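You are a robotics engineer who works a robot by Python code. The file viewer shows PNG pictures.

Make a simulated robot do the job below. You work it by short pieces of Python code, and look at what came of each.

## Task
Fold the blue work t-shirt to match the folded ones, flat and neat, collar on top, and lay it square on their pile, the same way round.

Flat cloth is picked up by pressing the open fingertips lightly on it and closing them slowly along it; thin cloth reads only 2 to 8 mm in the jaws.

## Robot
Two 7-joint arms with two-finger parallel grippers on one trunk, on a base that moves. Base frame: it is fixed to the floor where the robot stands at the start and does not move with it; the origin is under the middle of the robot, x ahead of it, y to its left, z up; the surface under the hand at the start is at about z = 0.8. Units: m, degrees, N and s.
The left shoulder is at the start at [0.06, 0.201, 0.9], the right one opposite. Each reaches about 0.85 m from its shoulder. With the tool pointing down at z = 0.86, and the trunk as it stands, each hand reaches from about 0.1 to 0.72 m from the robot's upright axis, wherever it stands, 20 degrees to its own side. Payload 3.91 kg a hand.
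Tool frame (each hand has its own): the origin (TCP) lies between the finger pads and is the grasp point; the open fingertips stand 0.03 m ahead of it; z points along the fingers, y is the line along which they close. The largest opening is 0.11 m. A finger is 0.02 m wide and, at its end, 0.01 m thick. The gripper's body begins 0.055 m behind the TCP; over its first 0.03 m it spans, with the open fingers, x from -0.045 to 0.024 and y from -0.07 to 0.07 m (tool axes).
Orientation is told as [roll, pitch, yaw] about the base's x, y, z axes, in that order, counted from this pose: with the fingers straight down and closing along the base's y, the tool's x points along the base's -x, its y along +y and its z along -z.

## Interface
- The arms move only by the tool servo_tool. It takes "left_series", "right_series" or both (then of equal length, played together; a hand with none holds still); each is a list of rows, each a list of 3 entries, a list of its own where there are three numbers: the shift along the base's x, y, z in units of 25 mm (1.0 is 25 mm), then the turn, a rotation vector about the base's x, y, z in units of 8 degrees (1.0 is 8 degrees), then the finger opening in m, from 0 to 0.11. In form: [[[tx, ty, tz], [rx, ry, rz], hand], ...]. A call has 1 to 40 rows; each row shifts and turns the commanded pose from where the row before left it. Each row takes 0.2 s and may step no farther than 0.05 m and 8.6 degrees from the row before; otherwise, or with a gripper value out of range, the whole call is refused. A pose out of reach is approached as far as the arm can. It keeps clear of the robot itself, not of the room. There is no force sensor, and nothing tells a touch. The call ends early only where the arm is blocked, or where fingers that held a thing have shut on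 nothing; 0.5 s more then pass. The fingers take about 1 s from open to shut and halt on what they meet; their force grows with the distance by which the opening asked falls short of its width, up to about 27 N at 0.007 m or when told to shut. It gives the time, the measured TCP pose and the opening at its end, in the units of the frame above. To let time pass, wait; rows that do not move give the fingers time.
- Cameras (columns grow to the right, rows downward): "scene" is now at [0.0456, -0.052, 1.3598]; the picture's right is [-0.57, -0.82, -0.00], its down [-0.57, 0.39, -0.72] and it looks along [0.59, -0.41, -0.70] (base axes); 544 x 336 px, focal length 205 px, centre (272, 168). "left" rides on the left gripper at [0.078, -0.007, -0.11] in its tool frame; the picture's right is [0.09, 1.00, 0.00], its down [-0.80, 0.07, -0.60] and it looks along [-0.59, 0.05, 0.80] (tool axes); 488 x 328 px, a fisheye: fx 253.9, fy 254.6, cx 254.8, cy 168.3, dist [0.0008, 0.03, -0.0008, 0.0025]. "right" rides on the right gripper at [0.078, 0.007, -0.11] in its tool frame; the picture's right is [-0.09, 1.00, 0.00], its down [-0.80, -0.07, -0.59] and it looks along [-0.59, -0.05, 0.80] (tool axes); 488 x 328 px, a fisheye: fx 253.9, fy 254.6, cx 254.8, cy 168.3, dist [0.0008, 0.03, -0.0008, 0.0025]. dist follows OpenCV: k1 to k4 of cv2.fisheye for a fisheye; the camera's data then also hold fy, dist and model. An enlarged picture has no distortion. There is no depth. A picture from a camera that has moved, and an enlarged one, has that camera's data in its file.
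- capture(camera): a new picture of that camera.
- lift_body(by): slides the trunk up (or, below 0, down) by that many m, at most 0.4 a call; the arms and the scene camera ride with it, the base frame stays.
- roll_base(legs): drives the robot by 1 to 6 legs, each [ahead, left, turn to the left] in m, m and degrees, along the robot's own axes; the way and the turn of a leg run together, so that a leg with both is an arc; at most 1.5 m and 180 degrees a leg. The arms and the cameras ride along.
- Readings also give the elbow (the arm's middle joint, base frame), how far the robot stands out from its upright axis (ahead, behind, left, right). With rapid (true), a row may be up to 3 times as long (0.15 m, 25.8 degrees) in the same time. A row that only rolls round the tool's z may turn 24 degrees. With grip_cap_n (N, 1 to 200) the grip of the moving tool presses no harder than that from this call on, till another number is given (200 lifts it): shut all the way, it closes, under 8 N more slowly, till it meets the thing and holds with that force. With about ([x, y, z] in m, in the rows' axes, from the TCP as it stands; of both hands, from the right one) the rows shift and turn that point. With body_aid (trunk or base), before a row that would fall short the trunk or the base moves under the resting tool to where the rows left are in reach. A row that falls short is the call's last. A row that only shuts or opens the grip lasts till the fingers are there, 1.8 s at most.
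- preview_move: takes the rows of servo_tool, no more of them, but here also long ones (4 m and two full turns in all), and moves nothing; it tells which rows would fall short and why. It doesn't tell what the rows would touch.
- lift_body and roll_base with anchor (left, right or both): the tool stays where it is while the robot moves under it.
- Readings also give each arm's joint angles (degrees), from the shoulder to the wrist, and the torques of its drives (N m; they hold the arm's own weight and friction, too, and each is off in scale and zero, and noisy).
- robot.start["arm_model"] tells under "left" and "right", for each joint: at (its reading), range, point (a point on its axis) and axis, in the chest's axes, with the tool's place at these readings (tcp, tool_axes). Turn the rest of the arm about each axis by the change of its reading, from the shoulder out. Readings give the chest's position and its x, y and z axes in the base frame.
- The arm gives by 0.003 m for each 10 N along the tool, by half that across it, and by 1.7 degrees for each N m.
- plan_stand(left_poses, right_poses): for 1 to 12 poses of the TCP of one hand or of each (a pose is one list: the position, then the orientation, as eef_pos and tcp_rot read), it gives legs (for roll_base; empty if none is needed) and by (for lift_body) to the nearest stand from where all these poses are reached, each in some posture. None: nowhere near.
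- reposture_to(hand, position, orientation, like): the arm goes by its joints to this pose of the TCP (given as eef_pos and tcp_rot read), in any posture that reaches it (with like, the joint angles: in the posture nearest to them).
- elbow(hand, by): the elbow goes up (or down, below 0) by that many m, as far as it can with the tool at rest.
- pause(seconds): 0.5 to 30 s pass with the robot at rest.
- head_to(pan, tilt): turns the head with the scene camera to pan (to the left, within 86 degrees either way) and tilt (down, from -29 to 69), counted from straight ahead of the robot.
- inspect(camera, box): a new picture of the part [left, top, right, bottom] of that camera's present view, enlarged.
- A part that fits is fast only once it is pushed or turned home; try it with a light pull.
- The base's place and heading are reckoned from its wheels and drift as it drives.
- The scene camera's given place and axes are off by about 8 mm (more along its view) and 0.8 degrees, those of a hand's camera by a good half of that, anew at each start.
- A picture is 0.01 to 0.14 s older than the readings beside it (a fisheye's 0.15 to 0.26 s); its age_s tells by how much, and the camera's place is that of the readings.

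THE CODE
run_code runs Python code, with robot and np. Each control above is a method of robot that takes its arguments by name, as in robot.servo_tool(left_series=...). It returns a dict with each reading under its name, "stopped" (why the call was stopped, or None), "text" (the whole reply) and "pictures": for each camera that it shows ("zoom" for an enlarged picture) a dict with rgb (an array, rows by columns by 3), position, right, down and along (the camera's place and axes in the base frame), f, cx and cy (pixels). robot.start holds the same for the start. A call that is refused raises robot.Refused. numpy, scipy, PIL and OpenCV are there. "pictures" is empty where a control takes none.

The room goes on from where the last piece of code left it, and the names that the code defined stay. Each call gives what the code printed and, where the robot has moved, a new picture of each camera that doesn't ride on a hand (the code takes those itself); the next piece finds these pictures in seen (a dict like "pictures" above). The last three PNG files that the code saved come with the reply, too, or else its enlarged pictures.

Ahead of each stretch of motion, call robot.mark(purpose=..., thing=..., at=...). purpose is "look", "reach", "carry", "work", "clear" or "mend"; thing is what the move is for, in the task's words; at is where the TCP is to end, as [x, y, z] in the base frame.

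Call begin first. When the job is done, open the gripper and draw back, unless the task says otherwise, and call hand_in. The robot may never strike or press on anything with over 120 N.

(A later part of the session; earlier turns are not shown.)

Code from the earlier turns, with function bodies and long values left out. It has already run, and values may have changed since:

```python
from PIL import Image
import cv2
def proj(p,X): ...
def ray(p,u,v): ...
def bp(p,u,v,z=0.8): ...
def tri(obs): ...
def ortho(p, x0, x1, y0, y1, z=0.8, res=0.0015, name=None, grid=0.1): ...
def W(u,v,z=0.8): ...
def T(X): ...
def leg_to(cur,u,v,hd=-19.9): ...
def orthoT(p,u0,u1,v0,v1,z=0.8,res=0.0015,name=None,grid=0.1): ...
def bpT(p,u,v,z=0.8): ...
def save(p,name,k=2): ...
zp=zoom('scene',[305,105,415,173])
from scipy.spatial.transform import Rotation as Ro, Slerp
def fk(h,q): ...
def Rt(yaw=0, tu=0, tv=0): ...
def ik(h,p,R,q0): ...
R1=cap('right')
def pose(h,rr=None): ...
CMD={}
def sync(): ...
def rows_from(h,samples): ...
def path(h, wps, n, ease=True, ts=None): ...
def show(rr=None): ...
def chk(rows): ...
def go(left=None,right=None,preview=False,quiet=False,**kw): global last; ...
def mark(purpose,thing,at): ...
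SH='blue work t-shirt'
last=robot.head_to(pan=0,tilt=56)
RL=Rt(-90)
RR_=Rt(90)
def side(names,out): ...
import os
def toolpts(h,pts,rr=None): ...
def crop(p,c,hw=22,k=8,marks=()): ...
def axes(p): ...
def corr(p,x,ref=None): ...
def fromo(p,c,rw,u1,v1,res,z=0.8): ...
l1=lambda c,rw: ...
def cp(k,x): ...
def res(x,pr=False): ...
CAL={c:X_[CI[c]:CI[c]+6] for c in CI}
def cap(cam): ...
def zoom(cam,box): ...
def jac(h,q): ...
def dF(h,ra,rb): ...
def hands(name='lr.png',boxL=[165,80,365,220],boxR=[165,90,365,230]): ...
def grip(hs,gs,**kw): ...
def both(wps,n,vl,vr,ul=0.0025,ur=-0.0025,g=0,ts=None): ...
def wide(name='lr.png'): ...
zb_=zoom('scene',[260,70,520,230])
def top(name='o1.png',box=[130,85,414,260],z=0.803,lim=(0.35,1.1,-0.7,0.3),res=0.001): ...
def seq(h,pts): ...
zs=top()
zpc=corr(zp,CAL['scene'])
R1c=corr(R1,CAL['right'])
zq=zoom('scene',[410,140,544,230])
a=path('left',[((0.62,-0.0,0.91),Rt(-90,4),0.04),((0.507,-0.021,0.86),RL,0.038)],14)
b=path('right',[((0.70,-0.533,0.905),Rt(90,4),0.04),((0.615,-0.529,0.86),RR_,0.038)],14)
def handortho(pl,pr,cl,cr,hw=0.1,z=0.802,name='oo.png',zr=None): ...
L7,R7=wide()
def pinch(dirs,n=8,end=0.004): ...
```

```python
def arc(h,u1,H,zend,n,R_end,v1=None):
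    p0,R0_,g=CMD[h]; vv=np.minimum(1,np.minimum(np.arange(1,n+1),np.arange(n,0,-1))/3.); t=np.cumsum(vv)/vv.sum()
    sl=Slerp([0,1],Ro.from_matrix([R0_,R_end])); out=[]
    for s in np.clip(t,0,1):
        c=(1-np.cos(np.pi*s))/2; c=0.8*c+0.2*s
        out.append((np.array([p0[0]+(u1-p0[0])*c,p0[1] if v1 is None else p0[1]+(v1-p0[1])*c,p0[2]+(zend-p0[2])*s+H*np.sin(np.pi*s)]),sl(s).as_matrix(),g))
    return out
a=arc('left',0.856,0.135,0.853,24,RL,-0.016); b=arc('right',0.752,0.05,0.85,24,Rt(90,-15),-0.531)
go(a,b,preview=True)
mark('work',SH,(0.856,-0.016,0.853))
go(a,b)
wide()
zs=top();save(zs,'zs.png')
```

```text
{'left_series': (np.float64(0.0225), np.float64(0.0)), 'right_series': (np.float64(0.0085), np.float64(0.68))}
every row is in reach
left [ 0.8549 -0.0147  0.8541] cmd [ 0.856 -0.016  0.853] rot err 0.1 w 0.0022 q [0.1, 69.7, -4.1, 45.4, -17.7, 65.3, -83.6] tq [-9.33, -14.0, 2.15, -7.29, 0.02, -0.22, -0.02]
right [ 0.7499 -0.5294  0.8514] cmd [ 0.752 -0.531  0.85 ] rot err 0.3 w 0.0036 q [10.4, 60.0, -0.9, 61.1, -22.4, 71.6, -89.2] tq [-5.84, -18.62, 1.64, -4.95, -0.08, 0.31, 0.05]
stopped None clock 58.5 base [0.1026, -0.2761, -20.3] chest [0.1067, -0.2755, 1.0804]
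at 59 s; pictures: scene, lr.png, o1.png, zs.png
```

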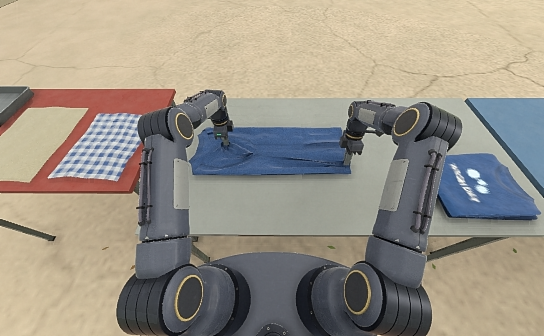

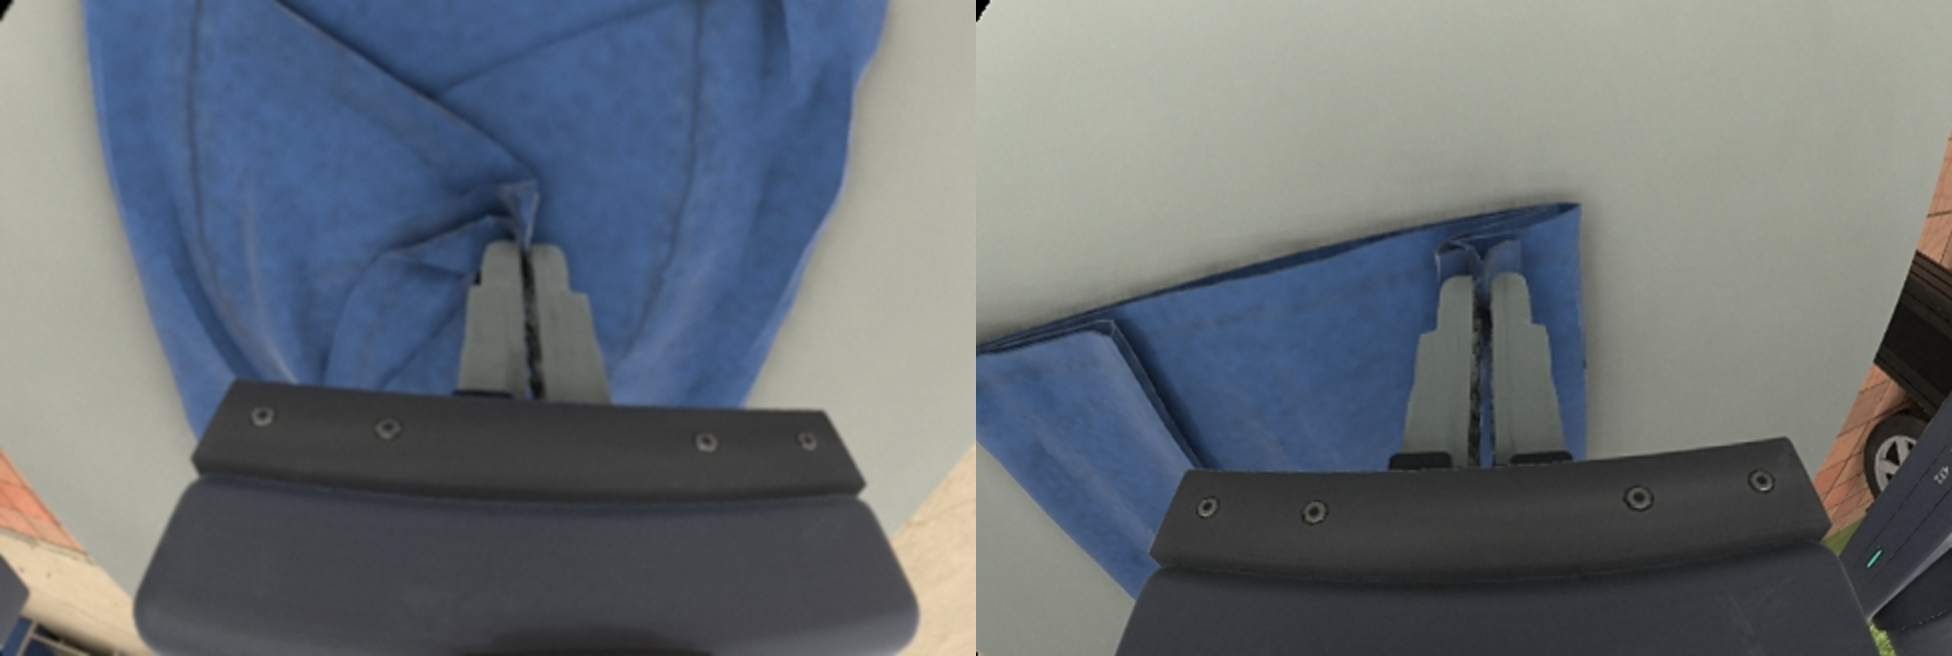

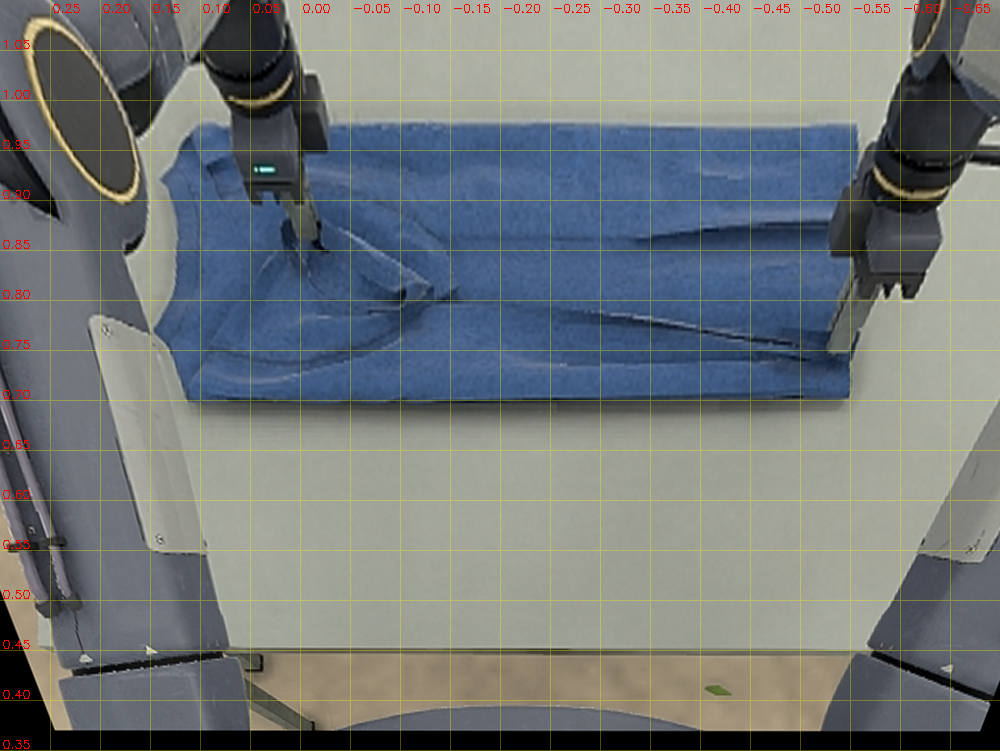

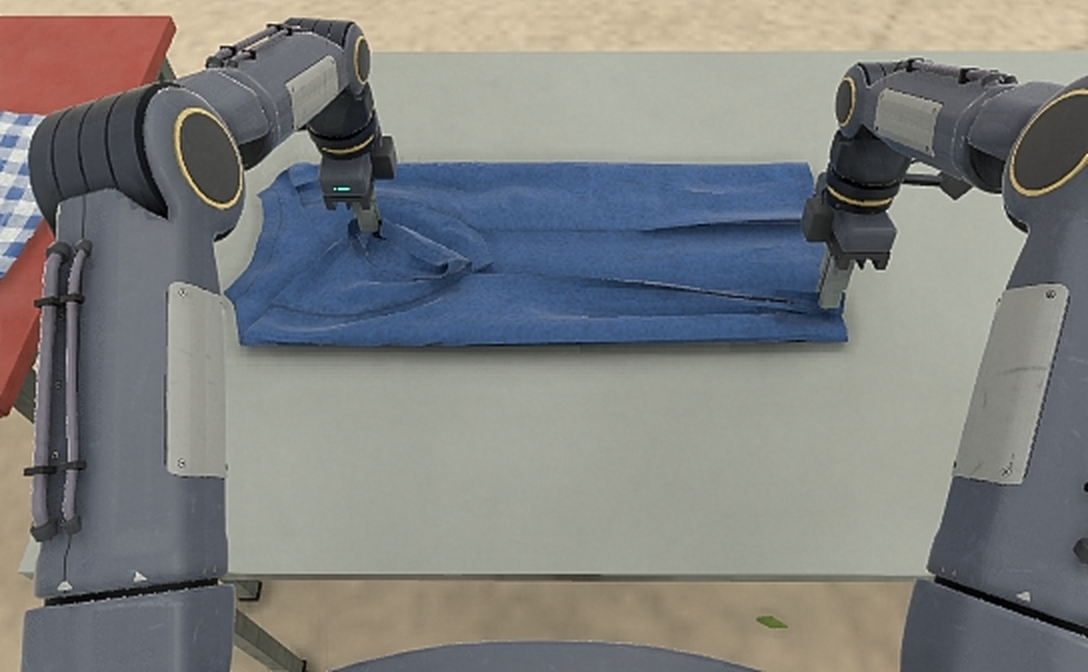

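```python
z_=zoom('scene',[195,125,275,178]);save(z_,'za.png')
z_=zoom('scene',[290,130,370,180]);save(z_,'zb.png')
hands(boxL=[130,40,380,230],boxR=[150,60,380,240]);
```

```text
at 59 s; pictures: za.png, zb.png, lr.png
```

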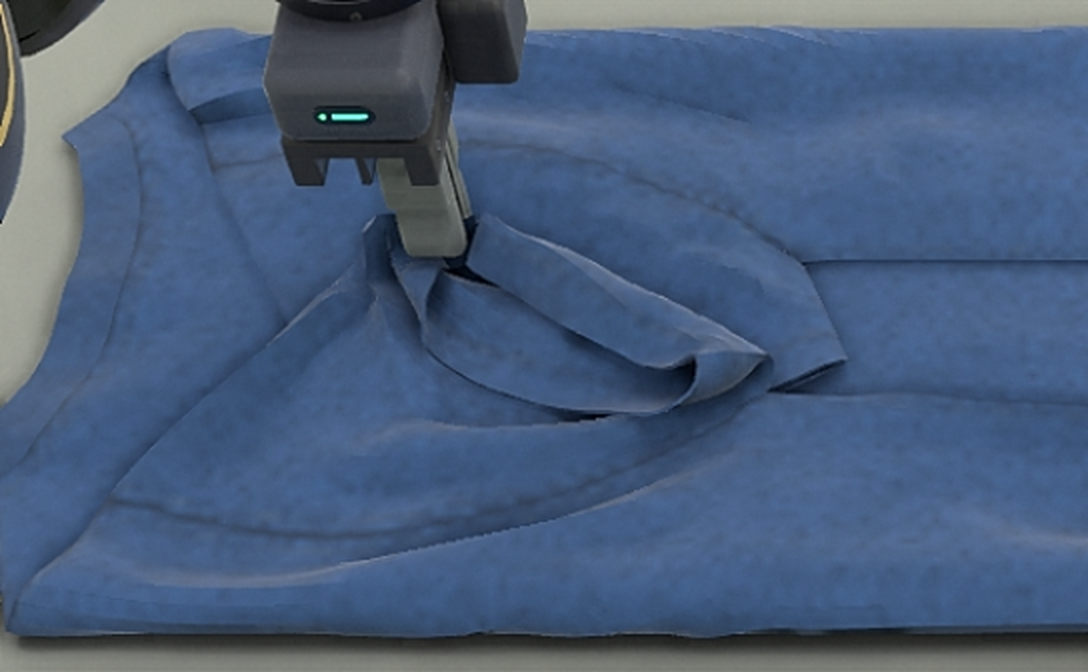

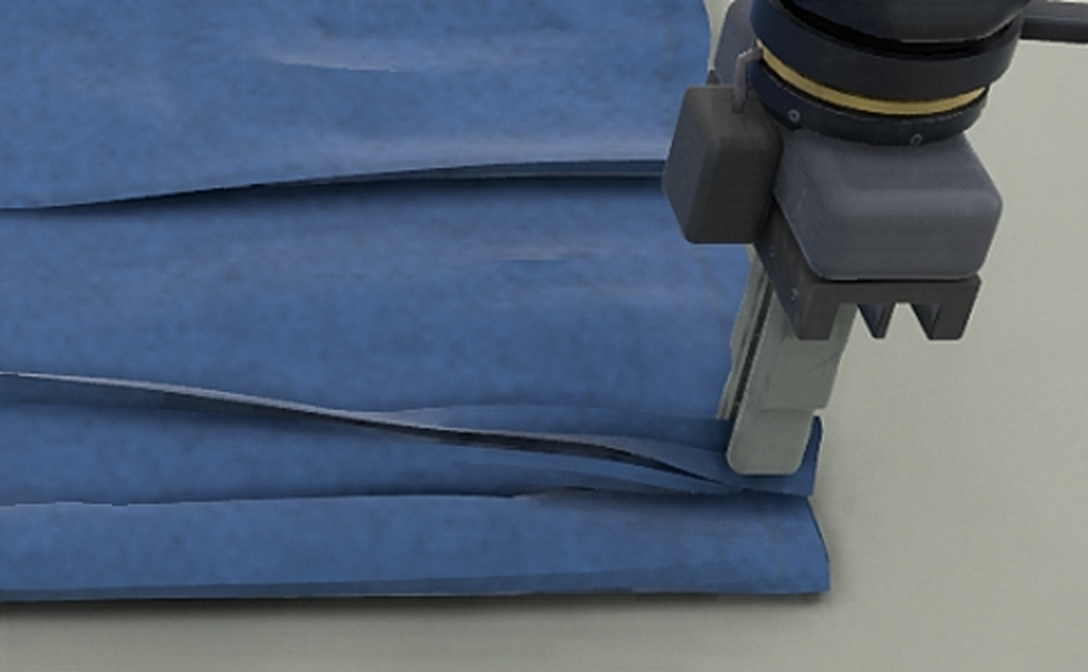

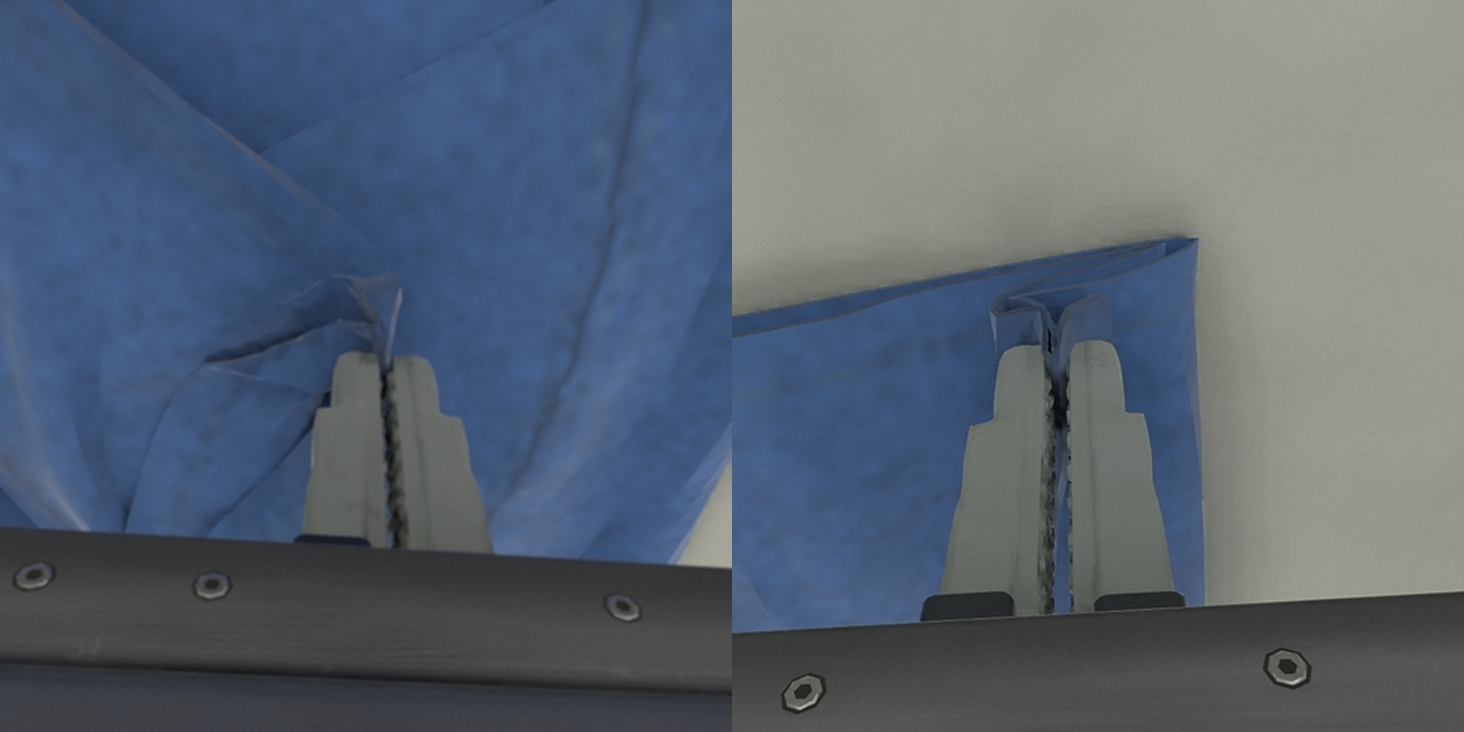

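```python
mark('work',SH,(0.862,-0.016,0.868))
a=path('left',[((0.862,-0.016,0.868),RL,0)],5); b=path('right',[((0.768,-0.531,0.858),Rt(90,-36),0)],5)
for g in(0.02,0.04,0.06,0.07,0.07):
    a.append((a[4][0],RL,g)); b.append((b[4][0]+[0,0,g*0.2],b[4][1],g))
go(a,b,preview=True)
go(a,b)
z_=zoom('scene',[195,125,275,178]);save(z_,'za.png')
z_=zoom('scene',[290,130,370,180]);save(z_,'zb.png')
hands(boxL=[130,40,380,230],boxR=[150,60,380,240]);
```

```text
{'left_series': (np.float64(0.0054), np.float64(0.0)), 'right_series': (np.float64(0.006), np.float64(7.0))}
every row is in reach
left [ 0.8615 -0.0145  0.8689] cmd [ 0.862 -0.016  0.868] rot err 0.2 w 0.0698 q [-0.2, 69.9, -3.9, 42.2, -17.5, 68.5, -84.2] tq [-9.06, -13.89, 2.31, -7.42, 0.1, -0.23, -0.07]
right [ 0.7655 -0.5292  0.8736] cmd [ 0.768 -0.531  0.872] rot err 0.2 w 0.0702 q [9.3, 81.8, -2.6, 17.4, -21.7, 113.4, -97.0] tq [-6.68, -20.61, 0.42, -5.37, -0.01, 0.57, 0.09]
stopped None clock 61.4 base [0.1026, -0.2761, -20.3] chest [0.1069, -0.2755, 1.0804]
at 61 s; pictures: scene, za.png, zb.png, lr.png
```

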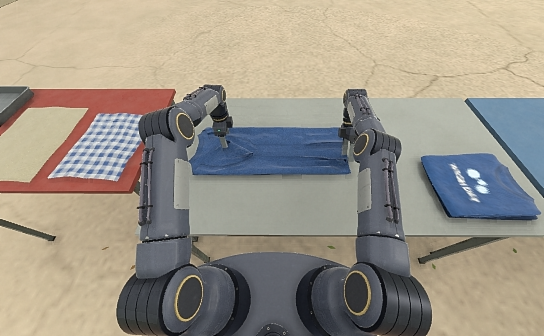

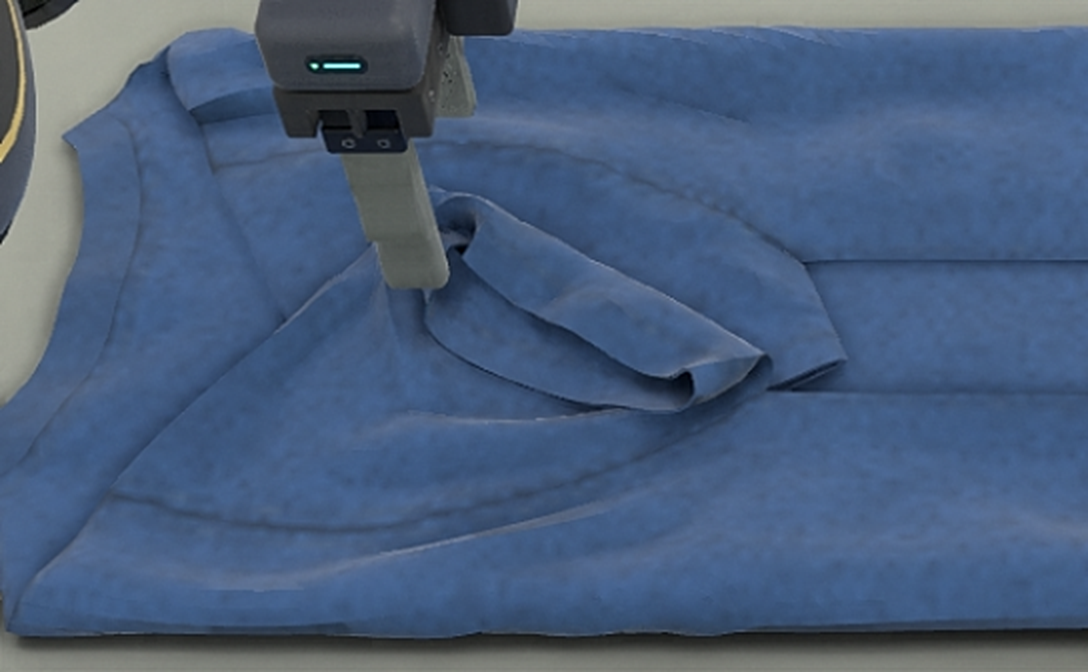

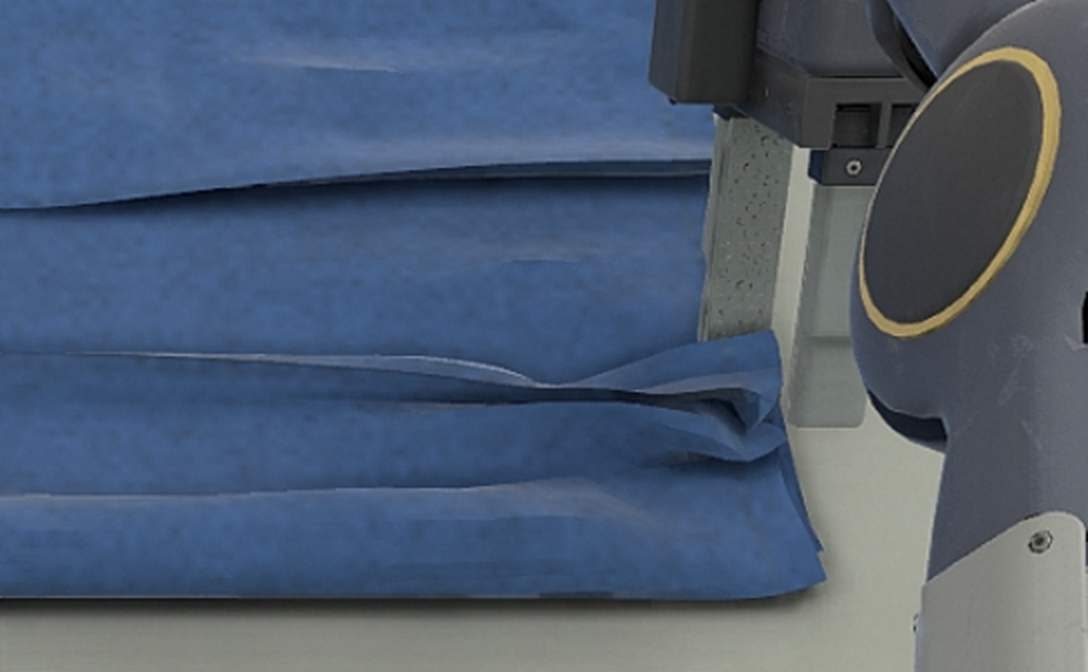

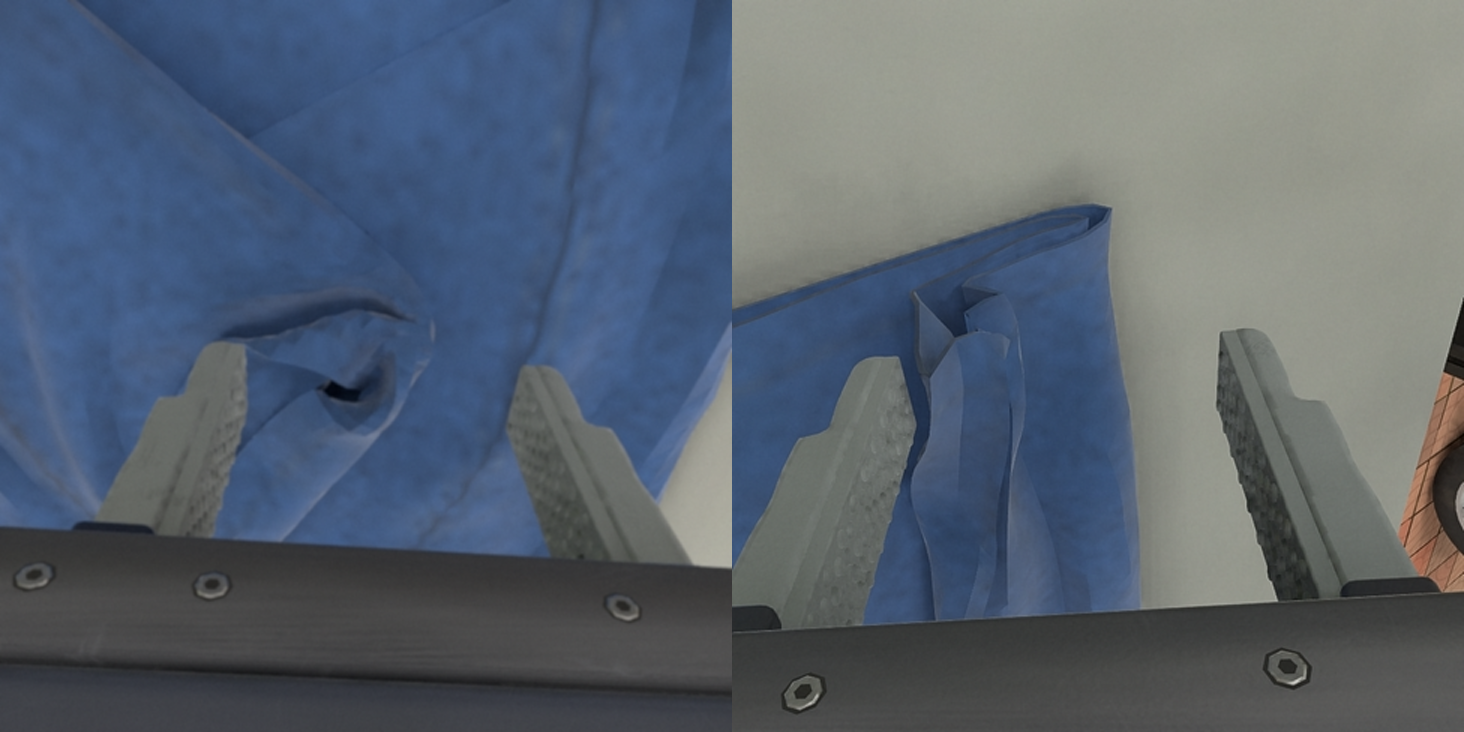

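```python
zA=zoom('scene',[195,125,275,178]); zB=zoom('scene',[290,130,370,180])
hl,hr=hands(boxL=[130,40,380,230],boxR=[150,60,380,240]); os.remove('lr.png')
Lw=cap('left');Rw=cap('right')
for n,o in {'hole':[(zA,458/2,246/2),(hl,345/1.5,392/1.5)],'tip':[(zA,432/2,186/2),(hl,433/1.5,322/1.5)],'cross':[(zA,283/2,318/2),(hl,247/1.5,138/1.5)],
  'hemcorner':[(zB,773/2,331/2),(hr,(915-732)/1.5,291/1.5)],'hemfold':[(zB,825/2,580/2),(hr,(1112-732)/1.5,208/1.5)]}.items():
    X,e=tri(o);print(n,np.round(T(X),4),e)
orthoT(zA,0.69,0.99,-0.2,0.15,z=0.813,res=0.0005,name='o2.png',grid=0.02)
orthoT(Lw,0.69,0.99,-0.2,0.15,z=0.813,res=0.0005,name='o3.png',grid=0.02)
side(['o2.png','o3.png'],'oo.png');os.remove('o2.png');os.remove('o3.png')
orthoT(zB,0.68,0.92,-0.6,-0.3,z=0.813,res=0.0005,name='o2.png',grid=0.02)
orthoT(Rw,0.68,0.92,-0.6,-0.3,z=0.813,res=0.0005,name='o3.png',grid=0.02)
side(['o2.png','o3.png'],'oo2.png');os.remove('o2.png');os.remove('o3.png')
```

```text
hole [ 0.8505 -0.0235  0.8223] [array([ 2.6, -3.2]), array([-3.9, -5.6])]
tip [ 0.8774 -0.0064  0.818 ] [array([-2.6,  2.6]), array([3.7, 5. ])]
cross [0.8237 0.0376 0.8123] [array([ 1.4, -0.7]), array([-1.4, -3.3])]
hemcorner [ 0.7751 -0.5459  0.8311] [array([12.2,  8. ]), array([-9.4, 26.6])]
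hemfold [ 0.7003 -0.5459  0.8102] [array([1.5, 0.7]), array([-0.9,  2. ])]
at 61 s; pictures: oo.png, oo2.png
```

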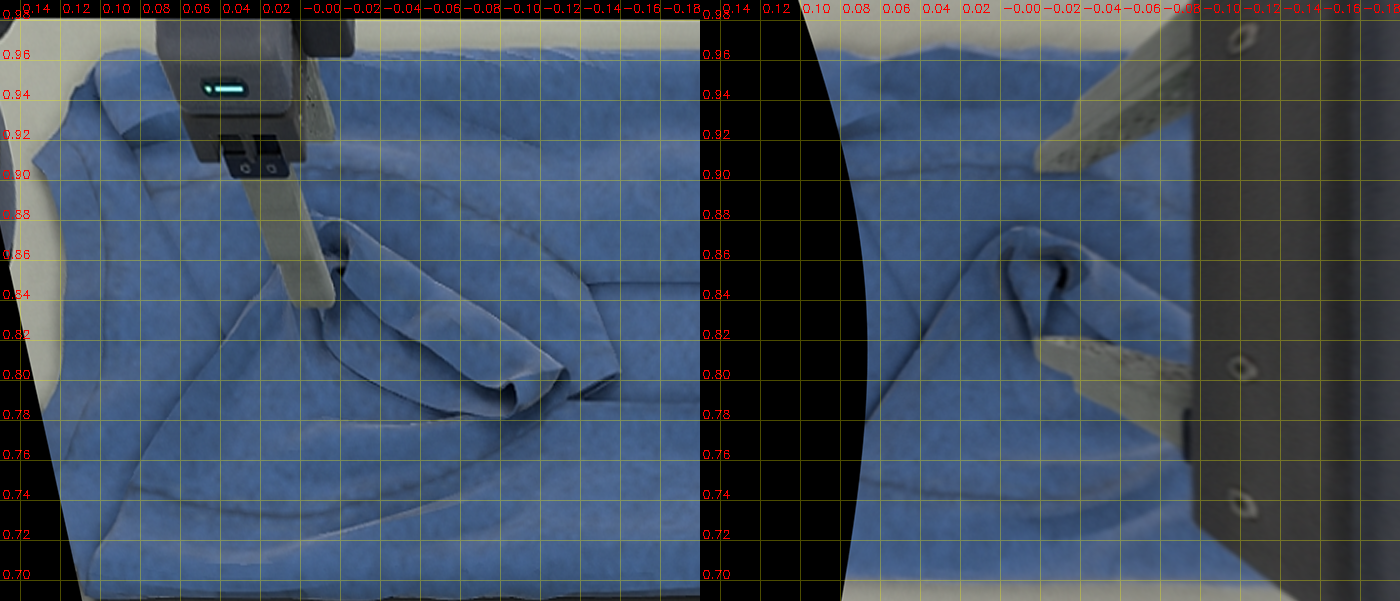

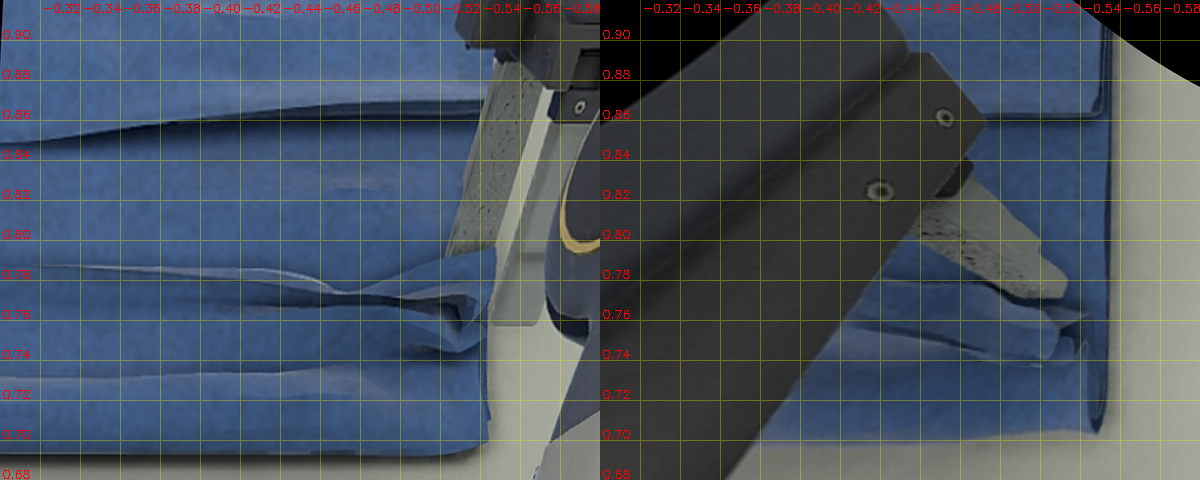

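```python
mark('work',SH,(0.865,-0.092,0.84))
a=path('left',[((0.80,-0.03,0.872),RL,0.02),((0.757,-0.042,0.858),RL,0.0),((0.757,-0.042,0.839),RL,0.0)],8)
b=path('right',[((0.765,-0.527,0.868),Rt(90,-15),0.062),((0.755,-0.523,0.851),RR_,0.05)],8)
def cont(h,prev,wps,n,**kw):
    sv=CMD[h]; CMD[h]=[np.array(prev[-1][0]),prev[-1][1],prev[-1][2]]; o=path(h,wps,n,**kw); CMD[h]=sv; return prev+o
a=cont('left',a,[((0.868,-0.092,0.839),RL,0.0)],12)
b=cont('right',b,[((0.78,-0.523,0.843),RR_,0.046),((0.822,-0.523,0.839),RR_,0.046)],12)
a=cont('left',a,[((0.872,-0.094,0.885),RL,0.0)],4)
b=cont('right',b,[((0.826,-0.523,0.885),RR_,0.046)],4)
go(a,b,preview=True)
go(a,b)
z_=zoom('scene',[195,125,275,178]);save(z_,'za.png')
z_=zoom('scene',[290,130,370,180]);save(z_,'zb.png')
wide();
```

```text
{'left_series': (np.float64(0.0263), np.float64(0.0)), 'right_series': (np.float64(0.0154), np.float64(6.0))}
every row is in reach
left [ 0.8711 -0.093   0.886 ] cmd [ 0.872 -0.094  0.885] rot err 0.2 w 0.0 q [-7.6, 74.0, -4.6, 35.4, -16.1, 73.3, -78.3] tq [-9.61, -13.8, 2.17, -8.06, 0.11, -0.07, -0.02]
right [ 0.8239 -0.5212  0.8865] cmd [ 0.826 -0.523  0.885] rot err 0.2 w 0.0472 q [8.6, 59.8, 0.9, 53.8, -22.9, 65.3, -88.9] tq [-6.25, -18.92, 1.93, -5.66, -0.01, 0.01, 0.02]
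stopped None clock 67.3 base [0.1026, -0.2761, -20.3] chest [0.1068, -0.2758, 1.0792]
at 67 s; pictures: scene, za.png, zb.png, lr.png
```

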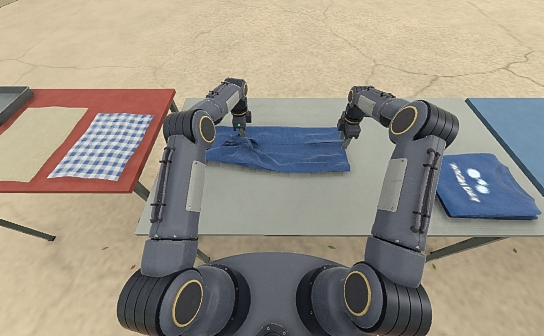

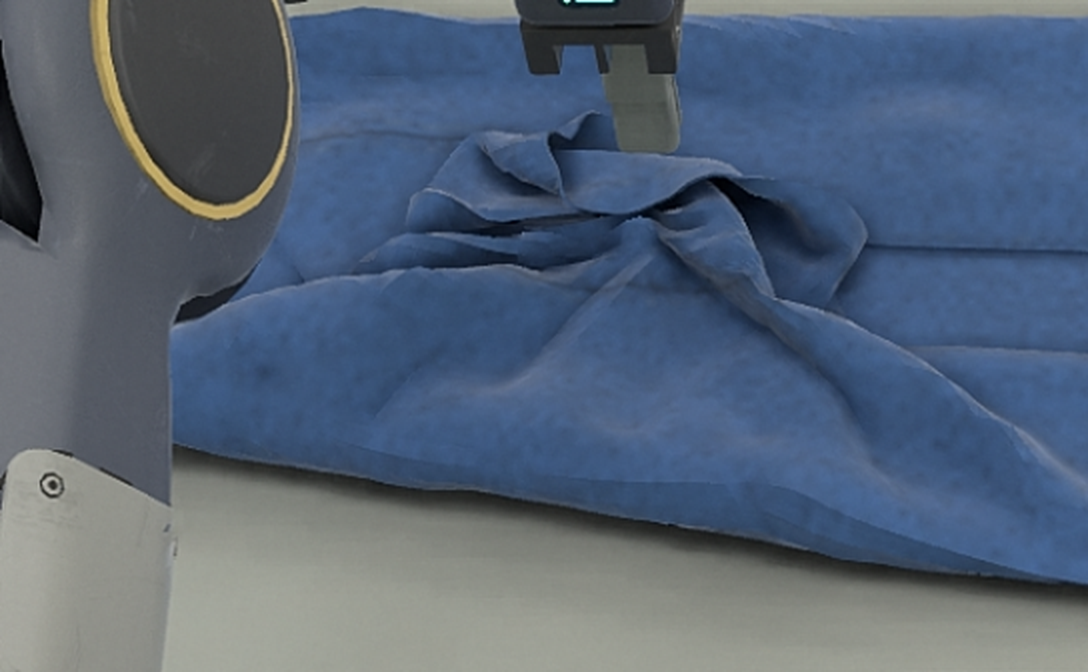

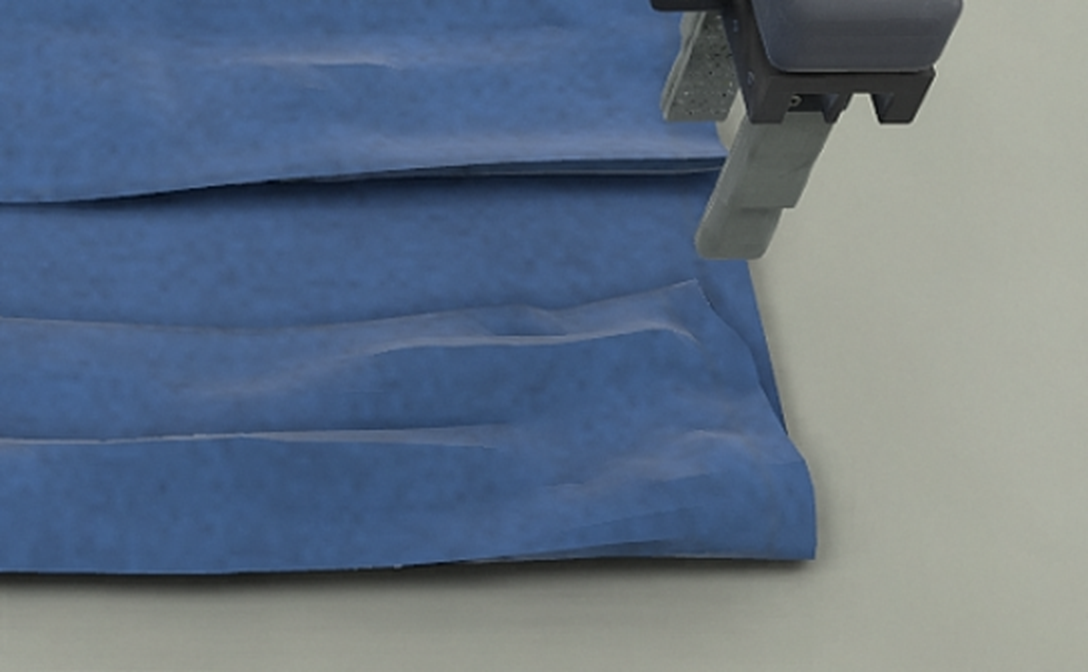

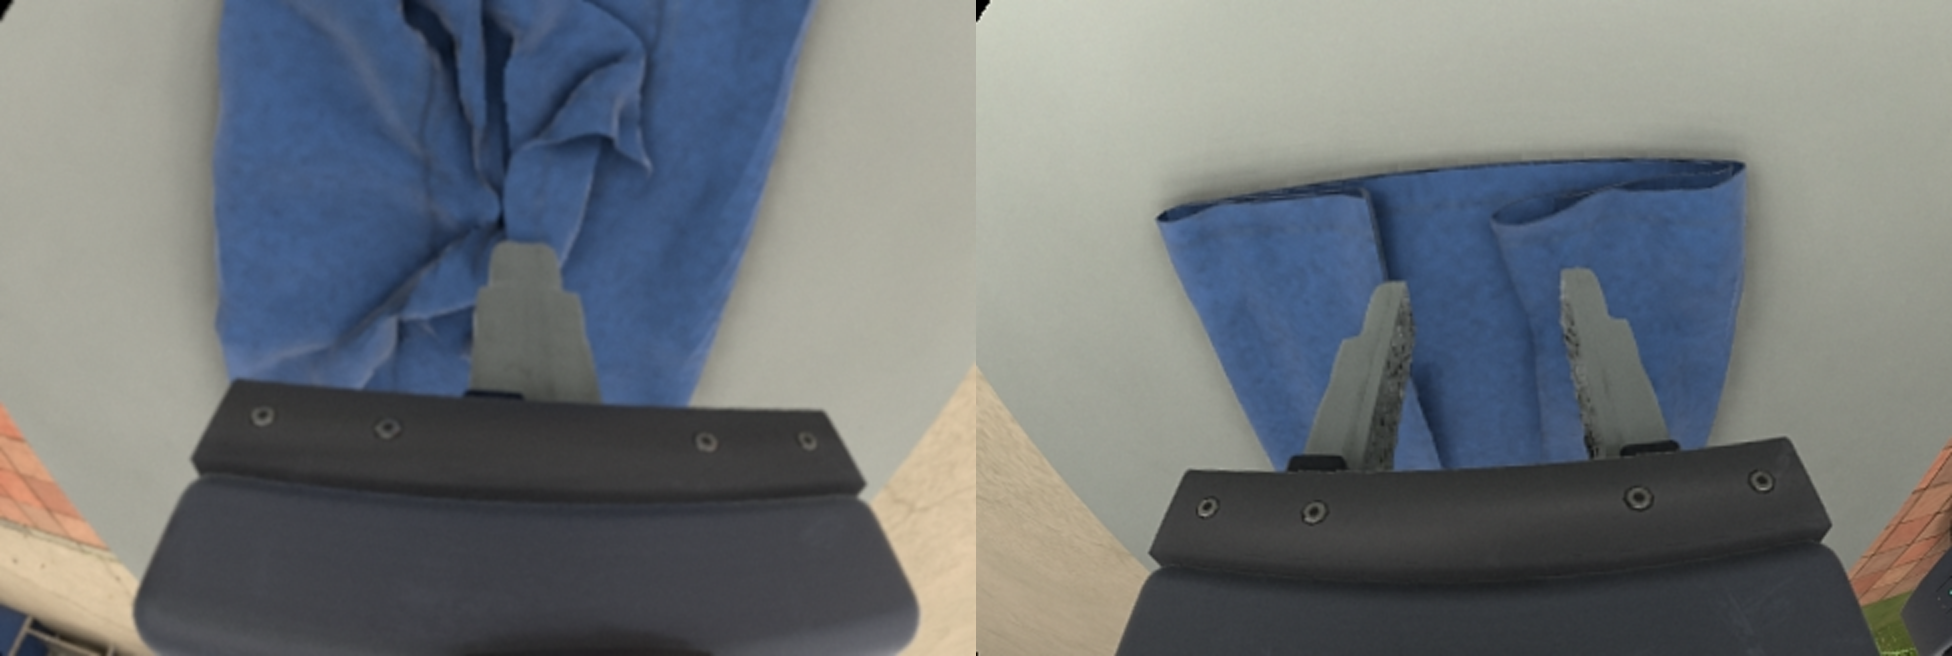

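```python
mark('mend',SH,(0.78,0.12,0.97))
a=path('left',[((0.85,-0.05,0.94),RL,0.02),((0.78,0.12,0.97),RL,0.04)],9)
go(a)
L8=cap('left');save(L8,'l.png')
zs=top(z=0.808)
zA=zoom('scene',[180,115,290,183]);save(zA,'za.png')
```

```text
left [0.7782 0.1215 0.9711] cmd [0.78 0.12 0.97] rot err 0.3 w 0.0403 q [8.7, 44.3, -4.9, 64.4, -17.1, 67.7, -95.7] tq [-7.77, -11.58, 2.77, -7.9, 0.03, -0.16, -0.07]
right [ 0.8241 -0.5203  0.8864] cmd [ 0.826 -0.523  0.885] rot err 0.2 w 0.0472 q [8.5, 59.9, 0.9, 53.6, -22.9, 65.3, -88.9] tq [-6.32, -19.19, 1.81, -5.56, -0.02, -0.01, 0.03]
stopped None clock 69.6 base [0.1026, -0.2761, -20.3] chest [0.1067, -0.2751, 1.0792]
at 70 s; pictures: scene, l.png, o1.png, za.png
```

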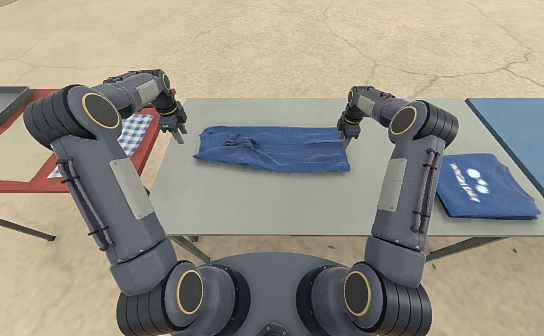

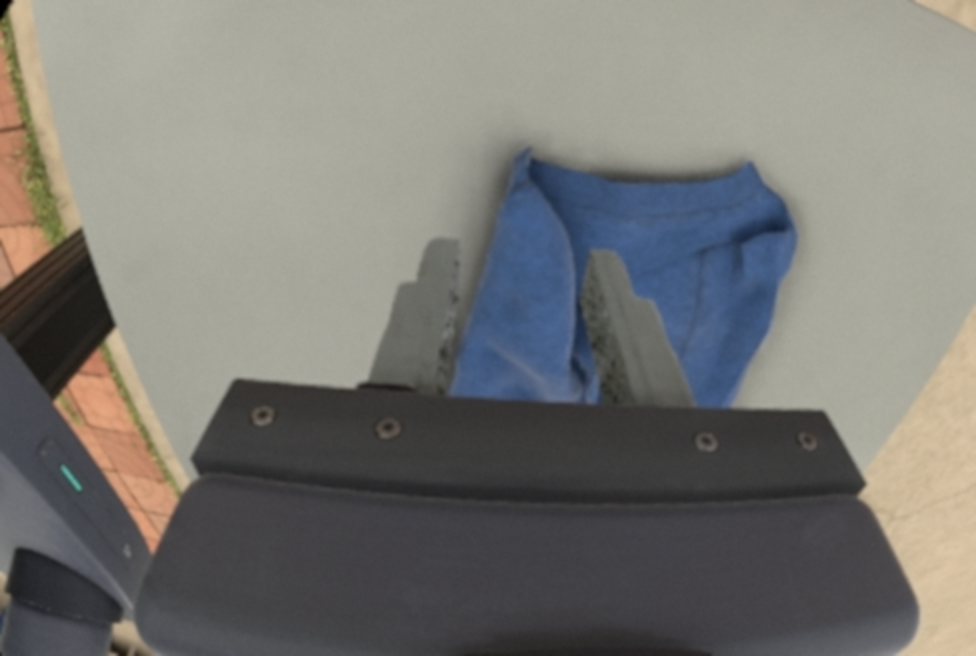

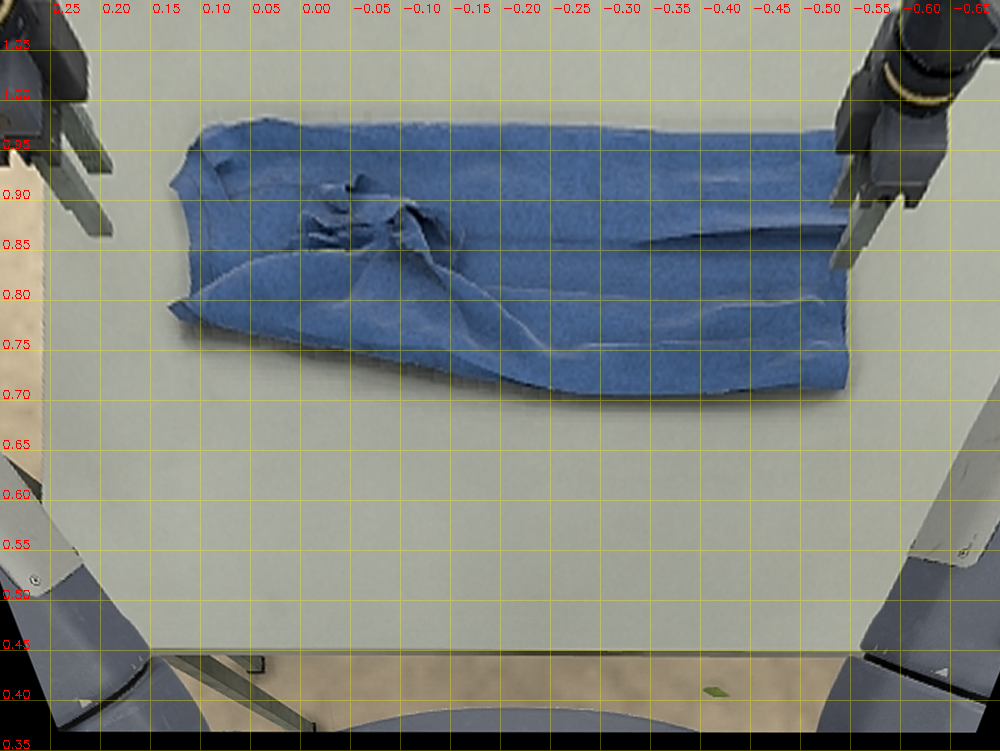

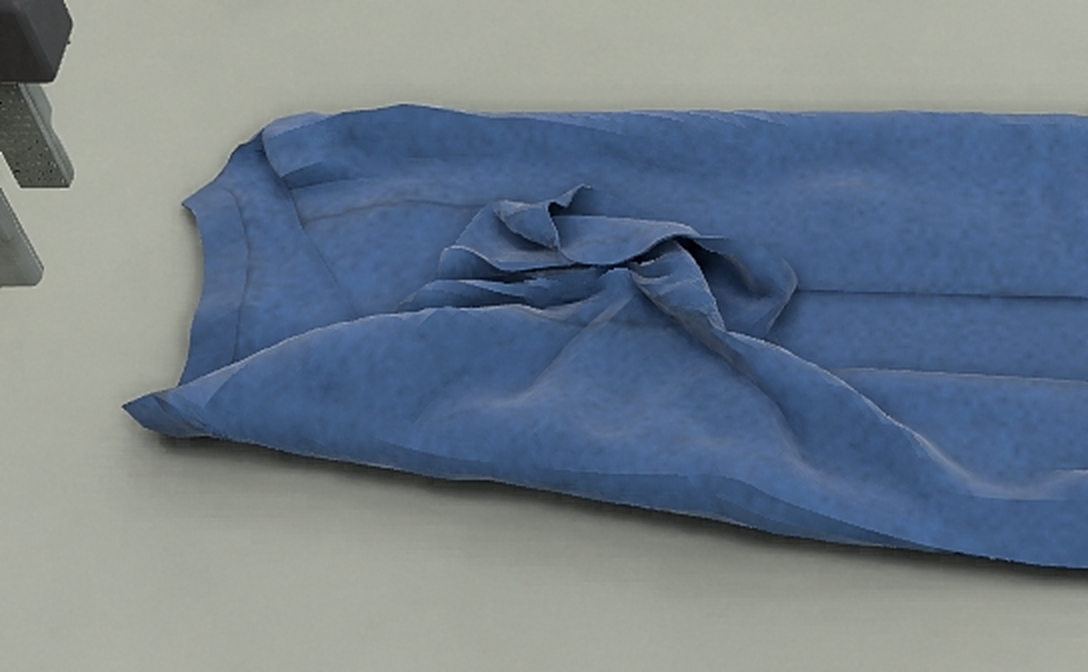

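```python
mark('mend',SH,(0.895,-0.035,0.91))
a=path('left',[((0.895,-0.035,0.915),Rt(-90,12),0.04)],8)
go(a,preview=True);go(a)
L9=cap('left')
hl=zoom('left',[130,10,380,210]);save(hl,'l.png')
zA2=zoom('scene',[205,120,275,163]);save(zA2,'za.png')
```

```text
{'left_series': (np.float64(0.0334), np.float64(2.0))}
every row is in reach
left [ 0.8934 -0.0336  0.9159] cmd [ 0.895 -0.035  0.915] rot err 0.2 w 0.0403 q [-4.3, 64.4, -6.2, 47.1, -17.1, 57.7, -82.0] tq [-8.97, -13.97, 2.56, -7.47, 0.07, -0.42, -0.06]
right [ 0.8241 -0.5206  0.8863] cmd [ 0.826 -0.523  0.885] rot err 0.2 w 0.0472 q [8.6, 59.9, 0.9, 53.8, -22.9, 65.2, -88.9] tq [-6.22, -19.03, 1.93, -5.89, 0.01, 0.04, -0.01]
stopped None clock 71.6 base [0.1026, -0.2761, -20.2] chest [0.1068, -0.2756, 1.0801]
at 72 s; pictures: scene, l.png, za.png
```

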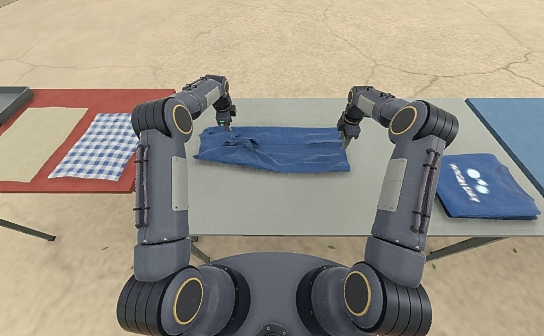

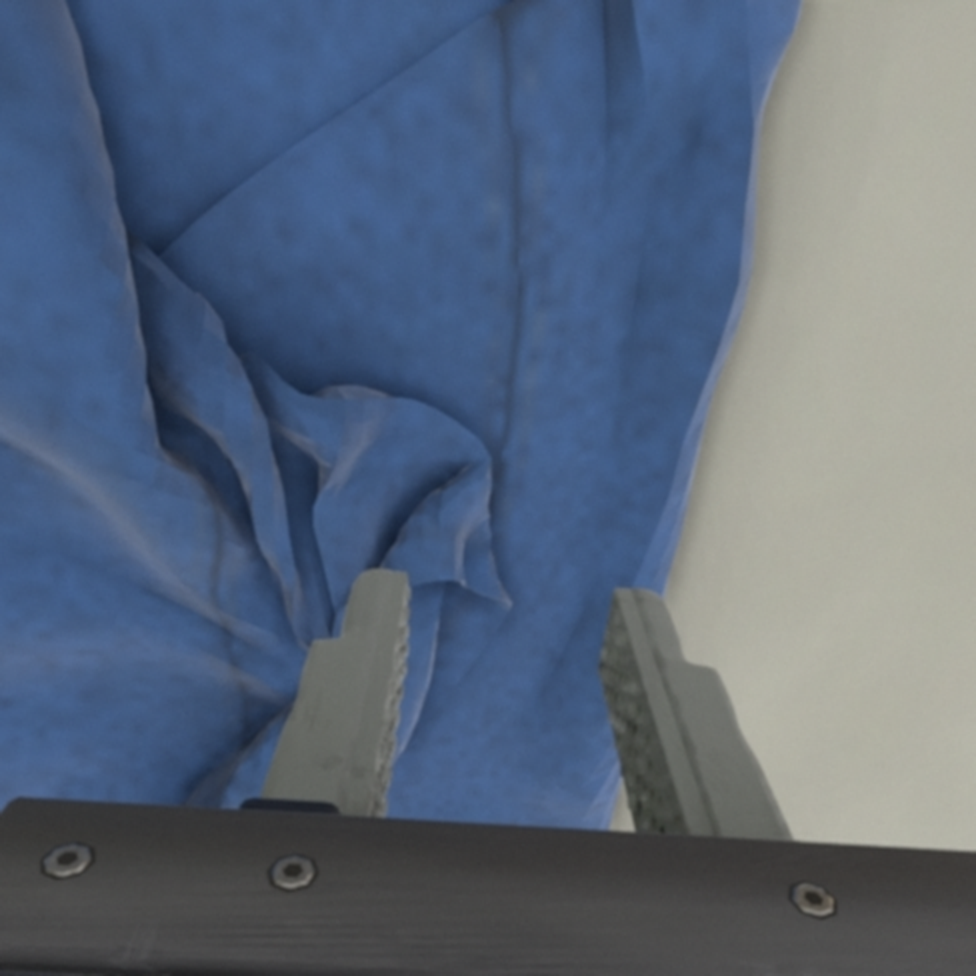

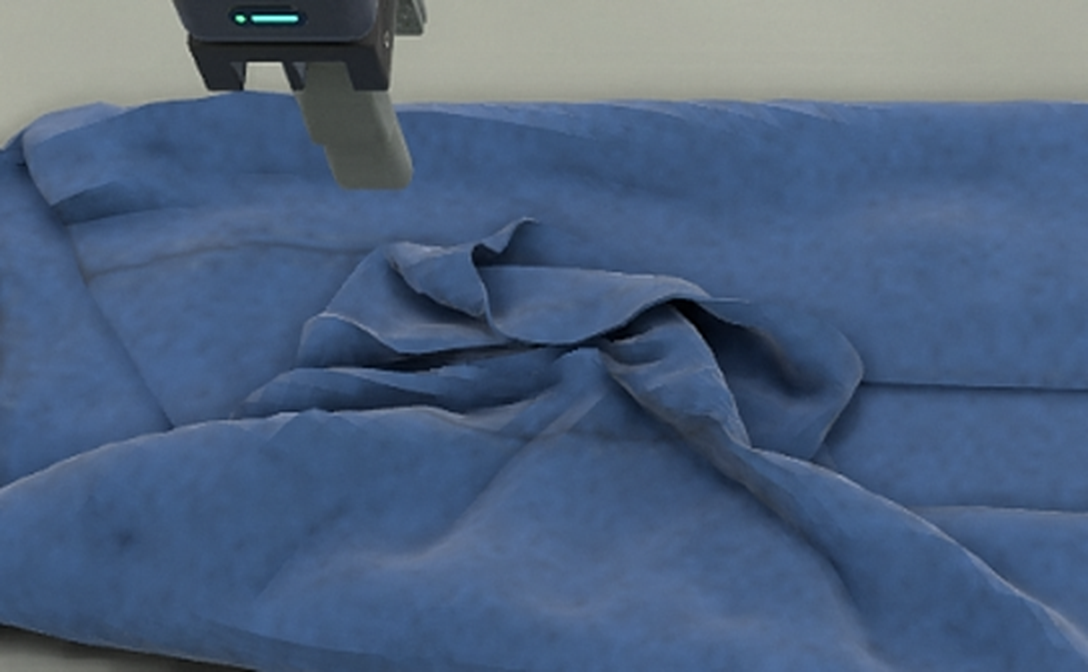

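```python
for n,o in {'corner':[(538,221),(511,606)],'curl':[(475,247),(463,583)],'vertex':[(392,250),(478,462)],'ridge':[(325,315),(345,390)],'edge2':[(487,315),(400,590)],'cross':[(175,428),(160,254)],'dent':[(590,348),(300,680)],'seam':[(88,275),(503,12)]}.items():
    X,e=tri([(zA2,o[0][0]/2,o[0][1]/2),(hl,o[1][0]/2,o[1][1]/2)]);print(n,np.round(T(X),4),e)
orthoT(zA2,0.78,0.98,-0.18,0.06,z=0.825,res=0.00033,name='o2.png',grid=0.02)
orthoT(hl,0.78,0.98,-0.18,0.06,z=0.825,res=0.00033,name='o3.png',grid=0.02)
side(['o2.png','o3.png'],'oo.png');os.remove('o2.png');os.remove('o3.png')
zr=zoom('right',[150,150,330,260]);save(zr,'r.png')
```

```text
corner [ 0.9203 -0.0672  0.8147] [array([ 2.1, -3.2]), array([-2.9, -3.1])]
curl [ 0.9013 -0.0524  0.8251] [array([ 3.8, -5. ]), array([-4.8, -5.3])]
vertex [ 0.9076 -0.0238  0.8141] [array([ 1.5, -1.4]), array([-1.7, -2.3])]
ridge [ 0.8735 -0.0069  0.8203] [array([-2.1,  1.6]), array([1.7, 2.5])]
edge2 [ 0.8839 -0.0575  0.8159] [array([ 5.6, -6.6]), array([-6.3, -7.2])]
cross [0.8327 0.0251 0.8215] [array([ 7.7, -2.9]), array([ -7.1, -12.6])]
dent [ 0.8578 -0.0872  0.8237] [array([-0.9,  1.2]), array([0.8, 0.7])]
seam [0.9089 0.0701 0.8014] [array([ 3.4, -0.8]), array([-1.6, -6.8])]
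at 72 s; pictures: oo.png, r.png
```

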